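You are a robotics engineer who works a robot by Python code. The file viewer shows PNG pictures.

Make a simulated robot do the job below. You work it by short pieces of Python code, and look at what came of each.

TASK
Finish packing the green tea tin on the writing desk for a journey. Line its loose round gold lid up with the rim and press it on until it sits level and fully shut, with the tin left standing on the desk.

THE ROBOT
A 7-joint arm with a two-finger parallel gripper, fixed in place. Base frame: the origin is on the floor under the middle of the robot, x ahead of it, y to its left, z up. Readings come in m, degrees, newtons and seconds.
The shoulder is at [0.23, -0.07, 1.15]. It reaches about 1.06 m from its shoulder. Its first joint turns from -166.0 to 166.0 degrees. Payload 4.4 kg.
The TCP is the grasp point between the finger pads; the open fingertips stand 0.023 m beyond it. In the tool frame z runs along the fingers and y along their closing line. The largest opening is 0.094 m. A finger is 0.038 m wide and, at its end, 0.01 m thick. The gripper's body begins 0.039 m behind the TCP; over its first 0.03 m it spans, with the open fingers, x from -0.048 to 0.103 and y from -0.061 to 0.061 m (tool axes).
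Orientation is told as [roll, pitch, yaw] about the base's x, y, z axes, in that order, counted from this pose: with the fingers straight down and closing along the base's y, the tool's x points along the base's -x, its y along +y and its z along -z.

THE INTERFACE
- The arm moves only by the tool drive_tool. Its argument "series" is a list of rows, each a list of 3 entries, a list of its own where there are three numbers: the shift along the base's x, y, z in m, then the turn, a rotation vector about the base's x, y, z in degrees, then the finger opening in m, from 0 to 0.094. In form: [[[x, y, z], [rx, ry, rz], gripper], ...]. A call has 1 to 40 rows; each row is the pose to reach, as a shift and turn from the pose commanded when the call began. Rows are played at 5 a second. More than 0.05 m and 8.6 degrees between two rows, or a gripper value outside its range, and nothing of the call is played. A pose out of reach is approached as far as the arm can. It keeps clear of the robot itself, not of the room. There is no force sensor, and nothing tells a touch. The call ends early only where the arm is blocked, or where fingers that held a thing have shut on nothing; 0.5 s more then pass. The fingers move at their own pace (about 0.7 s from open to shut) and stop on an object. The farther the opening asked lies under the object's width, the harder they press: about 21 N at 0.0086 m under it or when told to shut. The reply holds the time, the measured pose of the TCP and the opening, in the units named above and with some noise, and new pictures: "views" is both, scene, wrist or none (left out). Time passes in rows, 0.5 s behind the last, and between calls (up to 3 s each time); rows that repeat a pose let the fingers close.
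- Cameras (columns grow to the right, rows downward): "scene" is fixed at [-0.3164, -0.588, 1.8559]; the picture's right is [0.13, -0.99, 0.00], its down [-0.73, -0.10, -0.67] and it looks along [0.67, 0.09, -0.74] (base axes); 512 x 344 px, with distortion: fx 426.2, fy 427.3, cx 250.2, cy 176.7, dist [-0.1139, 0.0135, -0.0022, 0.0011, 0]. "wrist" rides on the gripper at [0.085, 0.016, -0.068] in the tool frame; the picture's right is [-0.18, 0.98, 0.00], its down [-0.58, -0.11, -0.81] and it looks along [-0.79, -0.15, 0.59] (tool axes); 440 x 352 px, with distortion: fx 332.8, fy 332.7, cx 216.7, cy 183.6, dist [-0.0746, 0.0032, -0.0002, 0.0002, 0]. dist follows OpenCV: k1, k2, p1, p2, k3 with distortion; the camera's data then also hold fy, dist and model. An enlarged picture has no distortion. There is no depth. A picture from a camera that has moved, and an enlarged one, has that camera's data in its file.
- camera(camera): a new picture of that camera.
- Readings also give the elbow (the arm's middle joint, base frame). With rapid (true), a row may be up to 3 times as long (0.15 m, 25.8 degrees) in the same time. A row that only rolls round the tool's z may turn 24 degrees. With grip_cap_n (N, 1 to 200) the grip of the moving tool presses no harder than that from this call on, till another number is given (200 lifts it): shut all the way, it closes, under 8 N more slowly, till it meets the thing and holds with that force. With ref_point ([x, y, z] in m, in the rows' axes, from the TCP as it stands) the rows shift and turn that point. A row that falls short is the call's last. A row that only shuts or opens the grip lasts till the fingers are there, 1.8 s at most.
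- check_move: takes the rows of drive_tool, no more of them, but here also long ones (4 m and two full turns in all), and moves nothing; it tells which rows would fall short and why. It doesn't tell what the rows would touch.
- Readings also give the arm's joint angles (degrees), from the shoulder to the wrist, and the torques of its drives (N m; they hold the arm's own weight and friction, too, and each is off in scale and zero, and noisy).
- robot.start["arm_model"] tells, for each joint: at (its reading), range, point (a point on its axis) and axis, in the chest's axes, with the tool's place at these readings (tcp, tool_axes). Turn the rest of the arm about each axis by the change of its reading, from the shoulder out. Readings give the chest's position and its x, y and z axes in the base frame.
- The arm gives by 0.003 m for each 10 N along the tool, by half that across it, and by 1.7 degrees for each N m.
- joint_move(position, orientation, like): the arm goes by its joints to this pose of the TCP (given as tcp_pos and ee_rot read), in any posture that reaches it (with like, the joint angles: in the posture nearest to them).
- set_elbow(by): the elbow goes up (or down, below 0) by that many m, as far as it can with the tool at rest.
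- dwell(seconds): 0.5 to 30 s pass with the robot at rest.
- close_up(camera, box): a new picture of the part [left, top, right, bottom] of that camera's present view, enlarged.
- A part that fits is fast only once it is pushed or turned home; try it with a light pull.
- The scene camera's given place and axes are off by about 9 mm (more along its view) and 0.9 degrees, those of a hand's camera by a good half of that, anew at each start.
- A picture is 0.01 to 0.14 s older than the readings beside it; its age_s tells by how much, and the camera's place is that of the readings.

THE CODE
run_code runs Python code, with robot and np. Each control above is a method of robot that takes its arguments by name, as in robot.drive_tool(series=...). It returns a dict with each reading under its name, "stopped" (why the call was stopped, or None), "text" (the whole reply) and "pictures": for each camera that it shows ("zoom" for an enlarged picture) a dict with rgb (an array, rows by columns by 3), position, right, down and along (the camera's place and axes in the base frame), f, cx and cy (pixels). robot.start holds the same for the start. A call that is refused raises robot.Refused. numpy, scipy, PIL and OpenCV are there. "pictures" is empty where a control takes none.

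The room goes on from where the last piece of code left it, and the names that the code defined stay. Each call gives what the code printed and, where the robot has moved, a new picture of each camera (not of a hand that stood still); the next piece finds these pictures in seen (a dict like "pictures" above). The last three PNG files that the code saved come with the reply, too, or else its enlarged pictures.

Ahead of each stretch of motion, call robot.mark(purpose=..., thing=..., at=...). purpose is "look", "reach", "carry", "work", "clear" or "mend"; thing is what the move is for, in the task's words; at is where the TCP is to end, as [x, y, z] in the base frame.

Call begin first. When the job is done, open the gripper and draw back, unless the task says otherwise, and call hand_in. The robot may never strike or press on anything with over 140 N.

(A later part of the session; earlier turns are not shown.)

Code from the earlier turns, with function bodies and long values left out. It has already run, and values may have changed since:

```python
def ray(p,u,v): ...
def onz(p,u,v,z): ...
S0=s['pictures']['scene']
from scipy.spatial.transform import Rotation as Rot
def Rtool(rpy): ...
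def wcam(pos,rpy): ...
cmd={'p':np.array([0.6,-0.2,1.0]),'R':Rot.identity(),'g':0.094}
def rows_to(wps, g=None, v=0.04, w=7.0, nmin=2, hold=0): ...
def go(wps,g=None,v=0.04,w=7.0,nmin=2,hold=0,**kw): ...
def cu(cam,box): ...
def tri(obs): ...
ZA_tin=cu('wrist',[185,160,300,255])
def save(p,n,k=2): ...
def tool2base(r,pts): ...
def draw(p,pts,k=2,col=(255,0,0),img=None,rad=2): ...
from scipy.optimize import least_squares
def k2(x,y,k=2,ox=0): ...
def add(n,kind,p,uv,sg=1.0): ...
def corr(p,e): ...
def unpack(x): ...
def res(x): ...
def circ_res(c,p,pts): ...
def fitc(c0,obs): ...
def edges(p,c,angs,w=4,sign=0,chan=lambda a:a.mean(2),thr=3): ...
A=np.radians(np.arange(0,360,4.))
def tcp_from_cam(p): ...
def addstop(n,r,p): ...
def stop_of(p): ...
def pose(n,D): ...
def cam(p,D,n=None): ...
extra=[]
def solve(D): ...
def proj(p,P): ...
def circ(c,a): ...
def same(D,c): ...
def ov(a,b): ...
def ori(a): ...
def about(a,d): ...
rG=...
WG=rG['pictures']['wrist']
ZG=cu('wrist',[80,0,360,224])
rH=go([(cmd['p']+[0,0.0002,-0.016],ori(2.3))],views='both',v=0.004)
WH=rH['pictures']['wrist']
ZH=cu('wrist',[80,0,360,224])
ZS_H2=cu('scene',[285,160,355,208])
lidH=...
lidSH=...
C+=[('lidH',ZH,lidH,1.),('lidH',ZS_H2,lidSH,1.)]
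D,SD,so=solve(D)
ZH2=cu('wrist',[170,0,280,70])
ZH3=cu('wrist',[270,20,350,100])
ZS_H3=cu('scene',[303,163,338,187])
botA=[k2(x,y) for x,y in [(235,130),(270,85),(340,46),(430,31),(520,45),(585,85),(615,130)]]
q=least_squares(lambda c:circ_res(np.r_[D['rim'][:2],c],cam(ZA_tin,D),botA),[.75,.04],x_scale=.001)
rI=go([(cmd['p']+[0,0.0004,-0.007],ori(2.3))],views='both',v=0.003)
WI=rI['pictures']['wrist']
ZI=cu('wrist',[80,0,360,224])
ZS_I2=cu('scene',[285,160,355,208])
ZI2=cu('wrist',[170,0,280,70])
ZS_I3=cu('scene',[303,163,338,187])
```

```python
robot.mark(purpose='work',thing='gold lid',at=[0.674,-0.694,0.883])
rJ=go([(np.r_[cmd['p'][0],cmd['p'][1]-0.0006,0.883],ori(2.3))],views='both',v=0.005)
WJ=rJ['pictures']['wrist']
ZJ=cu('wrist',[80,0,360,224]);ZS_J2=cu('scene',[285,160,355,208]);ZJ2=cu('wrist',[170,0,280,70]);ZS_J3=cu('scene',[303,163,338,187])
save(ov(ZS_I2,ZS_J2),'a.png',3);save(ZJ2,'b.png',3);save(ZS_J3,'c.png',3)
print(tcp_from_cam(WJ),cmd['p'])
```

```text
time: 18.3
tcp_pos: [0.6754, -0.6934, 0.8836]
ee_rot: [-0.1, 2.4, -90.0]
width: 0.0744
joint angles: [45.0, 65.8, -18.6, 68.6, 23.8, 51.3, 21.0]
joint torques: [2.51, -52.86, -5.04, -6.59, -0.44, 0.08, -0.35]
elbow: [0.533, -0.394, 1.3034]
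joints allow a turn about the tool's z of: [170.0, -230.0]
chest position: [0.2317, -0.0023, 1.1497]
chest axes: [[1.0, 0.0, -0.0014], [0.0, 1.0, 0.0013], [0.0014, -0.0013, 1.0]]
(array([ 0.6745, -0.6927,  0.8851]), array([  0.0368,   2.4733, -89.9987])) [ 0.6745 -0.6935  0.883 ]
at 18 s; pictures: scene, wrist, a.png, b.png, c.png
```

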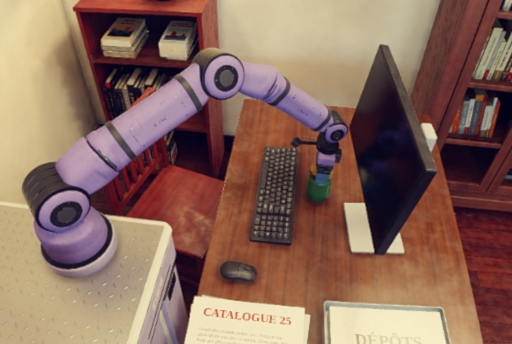

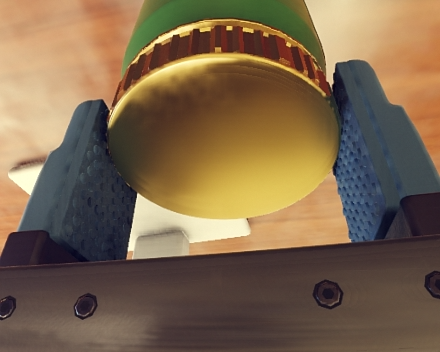

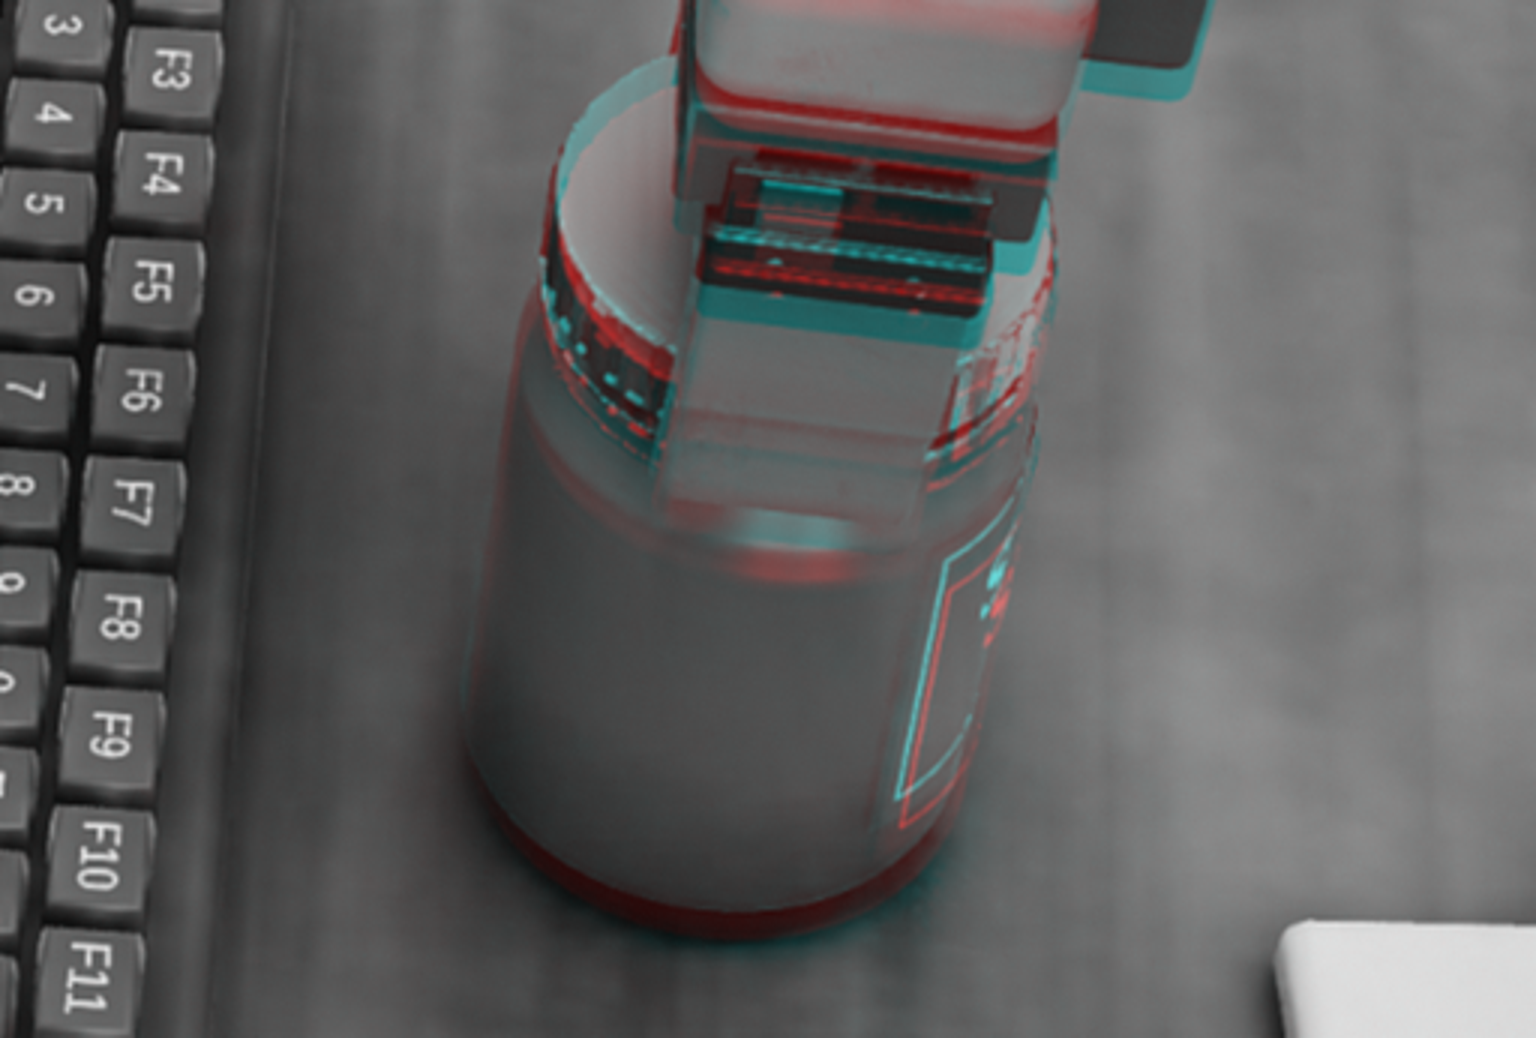

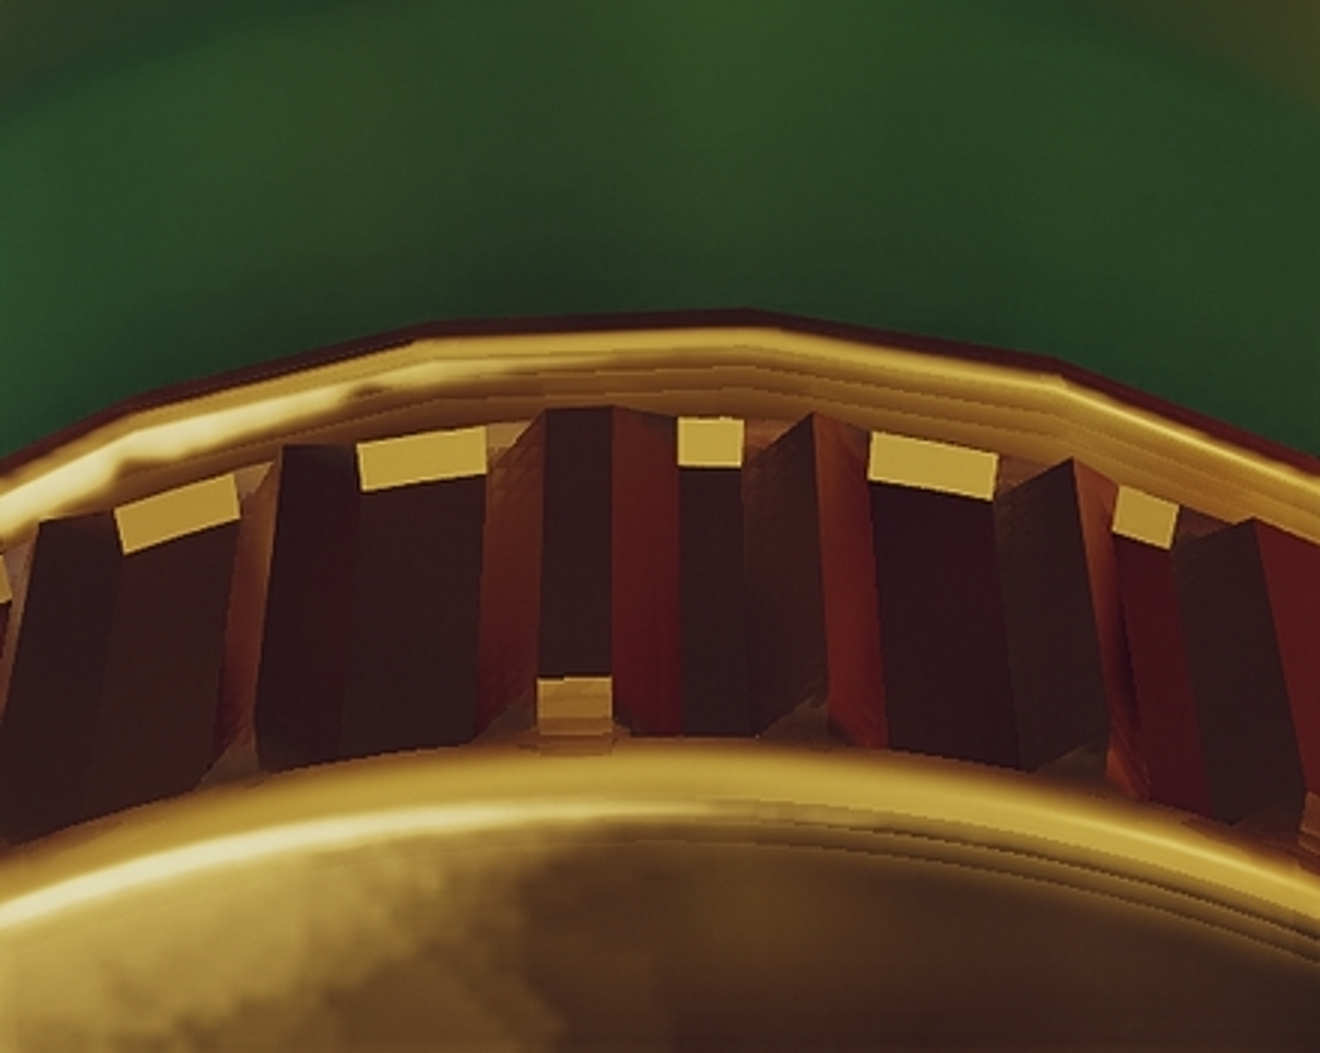

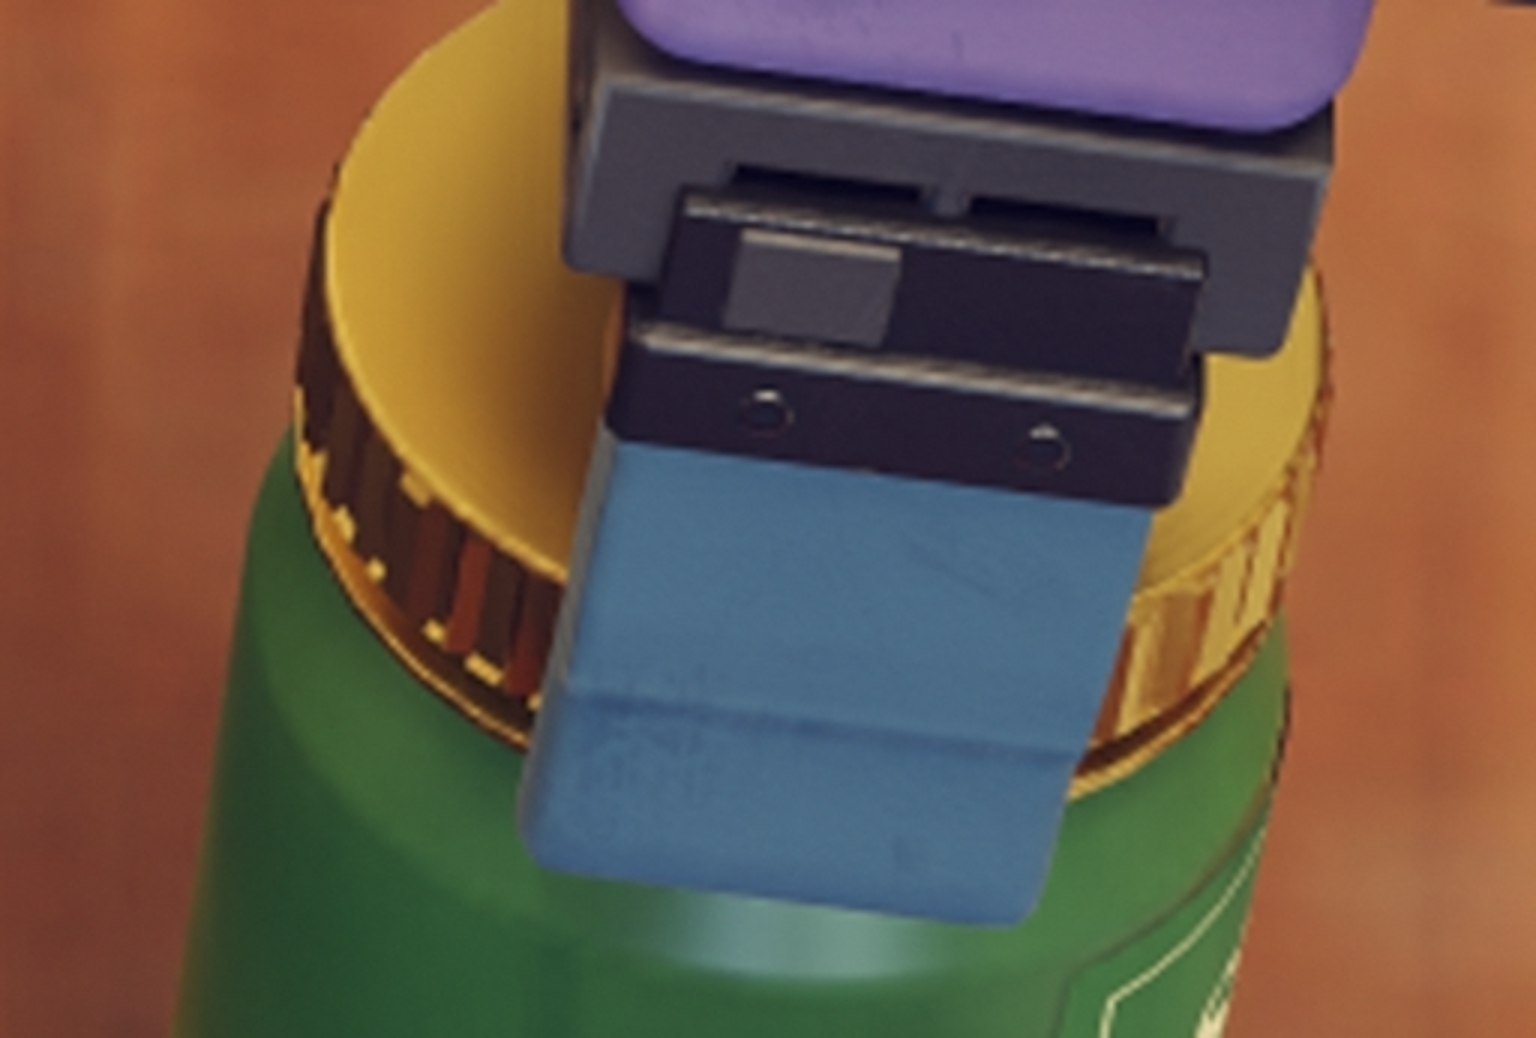

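```python
robot.mark(purpose='carry',thing='green tea tin',at=[0.674,-0.694,0.877])
tg=np.r_[cmd['p'][:2],0.8745]
rK=go([(tg,ori(2.3))],v=0.004)
robot.mark(purpose='clear',thing='green tea tin',at=[0.655,-0.60,0.975])
rows,g=rows_to([(tg+[0,0,0.045],ori(2.0)),([0.655,-0.60,0.975],ori(0))],g=0.094,v=0.028)
rows=[[[0,0,0],[0,0,0],0.094]]+rows
rL=robot.drive_tool(series=rows,views='both');print(rL['text'])
cmd.update(p=np.array([0.655,-0.60,0.975]),R=Rot.from_euler('z',-90,degrees=True),g=0.094)
WL=rL['pictures']['wrist']
ZS_L2=cu('scene',[285,160,355,208]);ZS_L3=cu('scene',[303,163,338,187]);ZL=cu('wrist',[60,30,260,210])
save(ZS_L2,'a.png',3);save(ZL,'b.png',3);save(ZS_L3,'c.png',3)
```

```text
time: 19.1
tcp_pos: [0.6743, -0.6927, 0.8775]
ee_rot: [-0.1, 2.4, -90.0]
width: 0.0744
joint angles: [45.1, 66.4, -18.5, 68.5, 23.9, 50.8, 20.9]
joint torques: [3.46, -51.62, -4.19, -6.19, -0.18, -0.05, -0.31]
elbow: [0.5356, -0.3948, 1.3021]
joints allow a turn about the tool's z of: [170.0, -230.0]
chest position: [0.2317, -0.0023, 1.1497]
chest axes: [[1.0, 0.0, -0.0014], [0.0, 1.0, 0.0013], [0.0014, -0.0013, 1.0]]
time: 21.6
tcp_pos: [0.6536, -0.6006, 0.9763]
ee_rot: [-0.1, 0.1, -90.1]
width: 0.0939
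joint angles: [37.0, 49.2, -21.7, 91.2, 23.6, 44.2, 21.1]
joint torques: [2.65, -43.95, -4.56, -5.42, -0.23, 0.07, -0.26]
elbow: [0.5221, -0.3086, 1.4251]
joints allow a turn about the tool's z of: [180.0, -250.0]
chest position: [0.2317, -0.0021, 1.1497]
chest axes: [[1.0, -0.0002, -0.0014], [0.0002, 1.0, 0.0011], [0.0014, -0.0011, 1.0]]
at 22 s; pictures: scene, wrist, a.png, b.png, c.png
```

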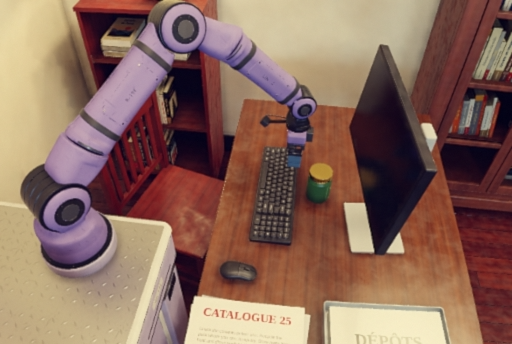

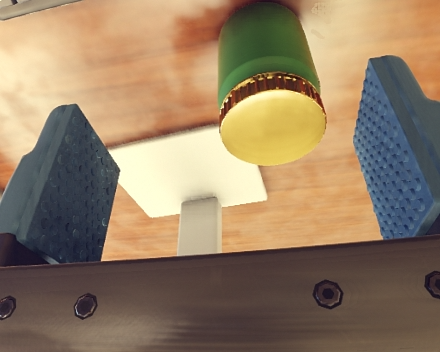

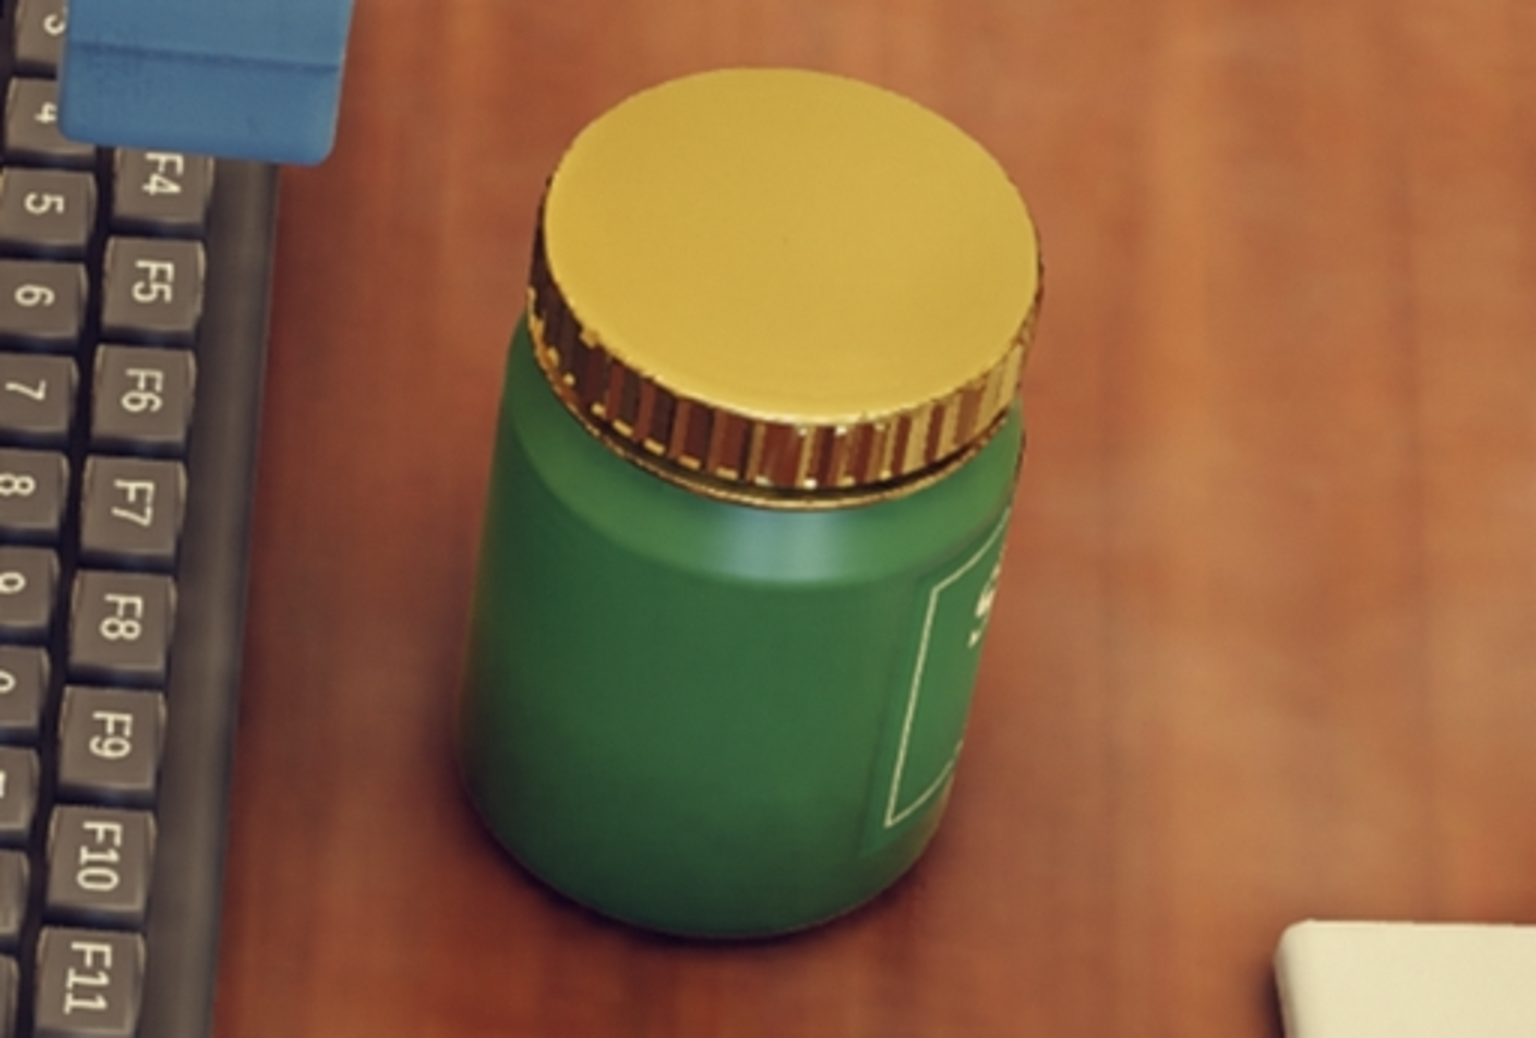

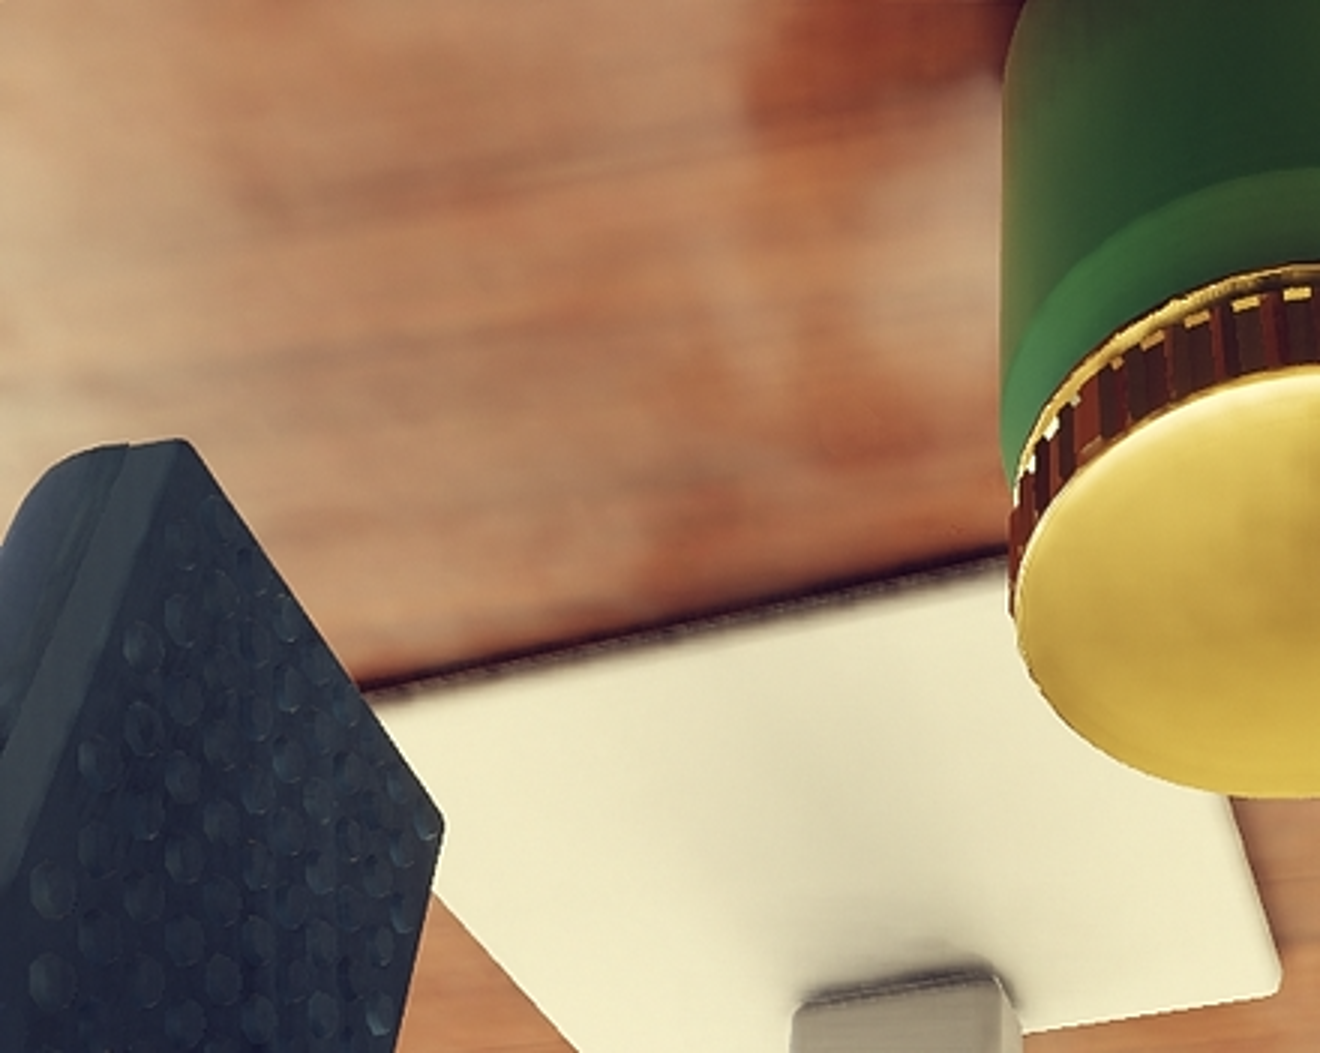

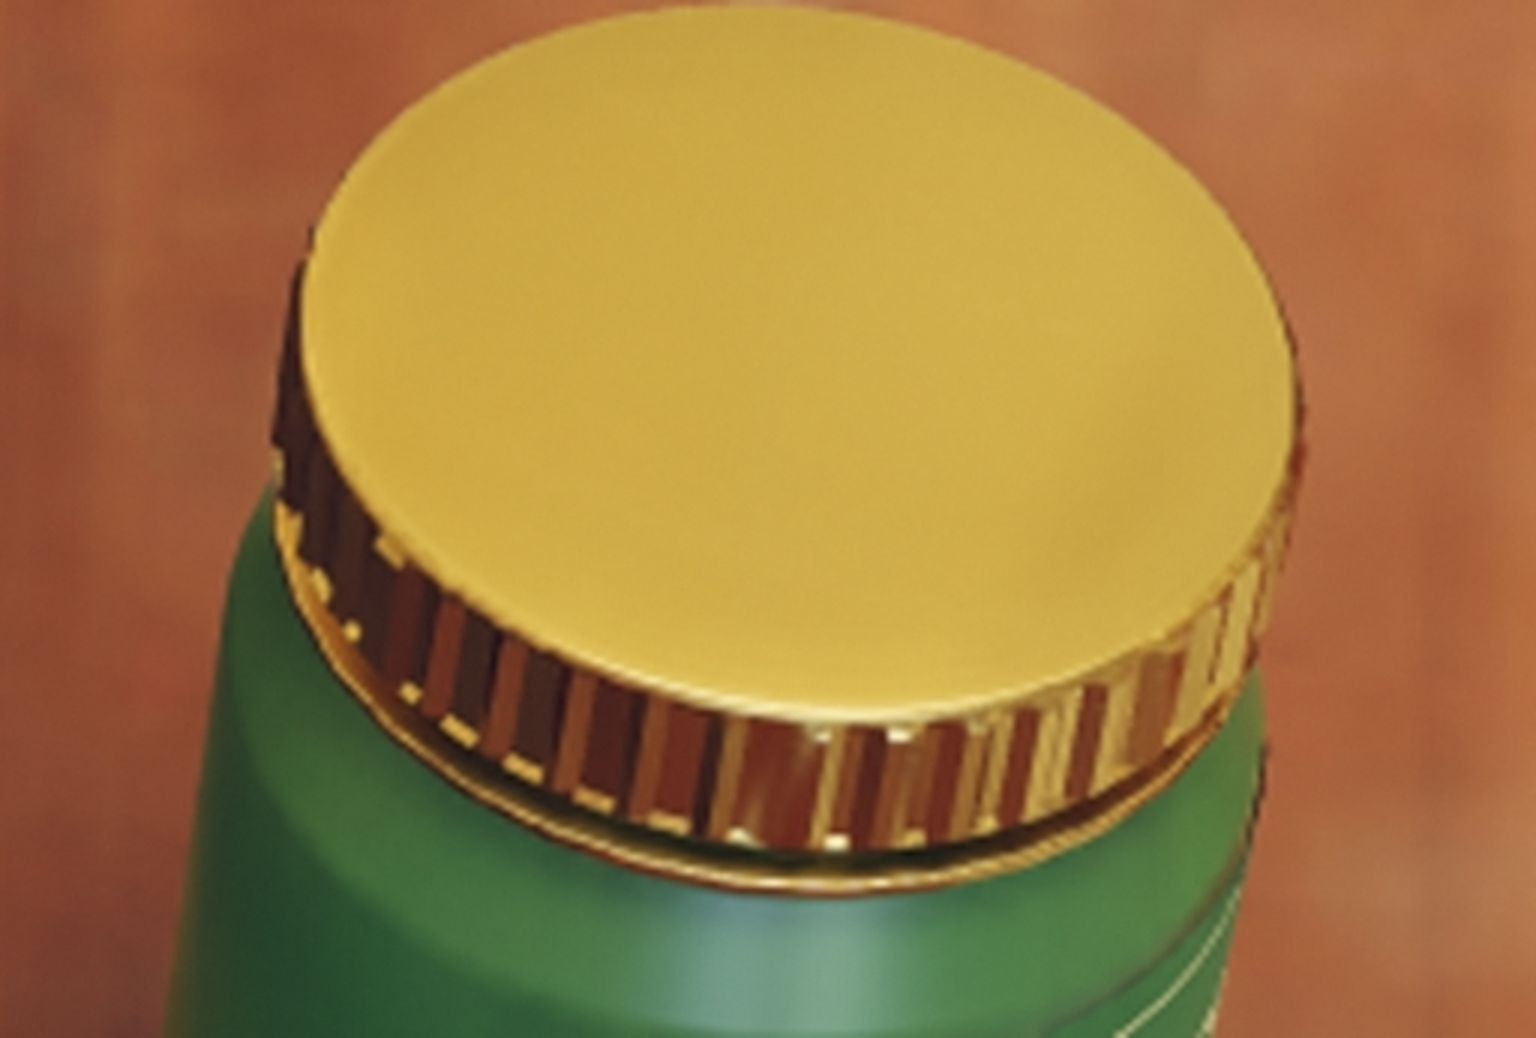

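```python
addstop('L',rL,WL);D['stL']=np.zeros(6)
ZL=cu('wrist',[195,55,350,180])
c0=np.r_[D['lidH'][:4]+[0,.0022,0,0]]
pS=edges(cam(ZS_L2,D),c0,A,4,-1,lambda a:a[...,1]);pW=edges(cam(ZL,D),c0,A,10,-1,lambda a:a[...,1]-a[...,2])
c,e=fitc(np.r_[c0,1e-3,1e-3],[(cam(ZS_L2,D),pS),(cam(ZL,D),pW)]);print(c[:4],np.degrees(c[4:]),e,'above rim',c[2]-D['rim'][2])
q=least_squares(lambda c:circ_res(np.r_[D['rim'][0],c],cam(ZS_L2,D),pS),[-.692,.87,.037,0,0],x_scale=.001,loss='soft_l1');print('scene only',q.x[:3],np.degrees(q.x[3:]))
save(ZL,'a.png',2);save(ov(S0,rL['pictures']['scene']),'b.png',2)
```

```text
[ 0.6748 -0.6917  0.8696  0.0375] [ 0.2469 -0.3354] 0.5295637847810751 above rim 0.001986445918032431
scene only [-0.6915  0.8704  0.0373] [ 0.845  -0.0676]
at 22 s; pictures: a.png, b.png
```

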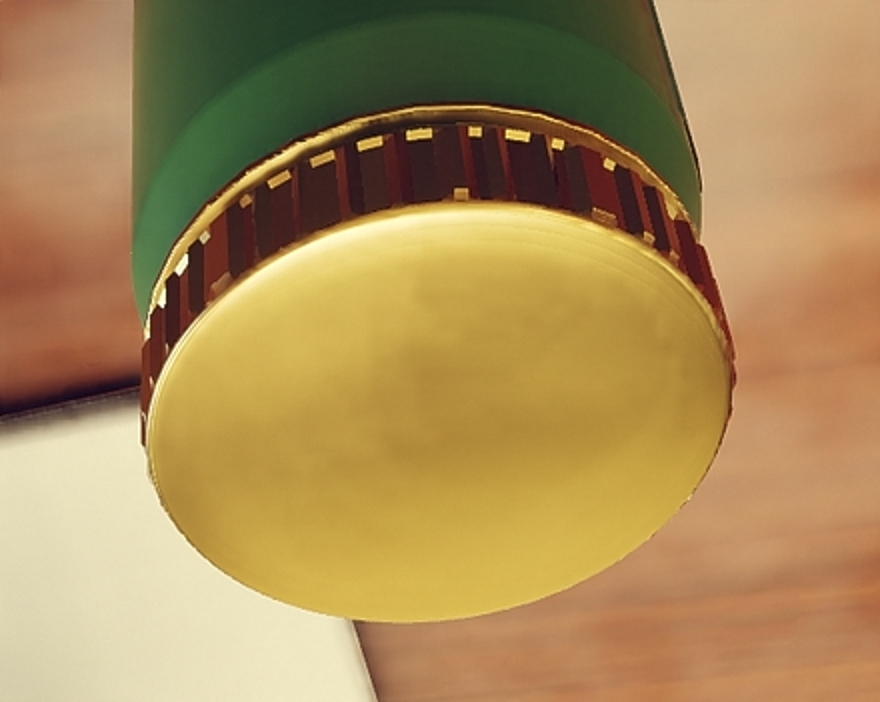

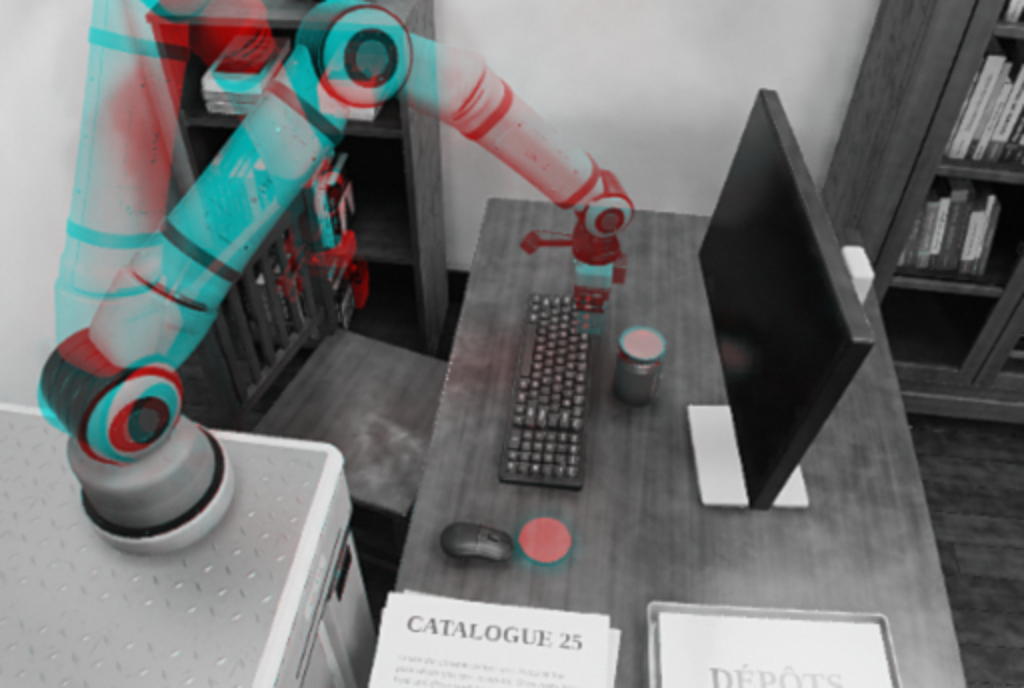

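Request:
hand_in()

```text
Handed in.
```

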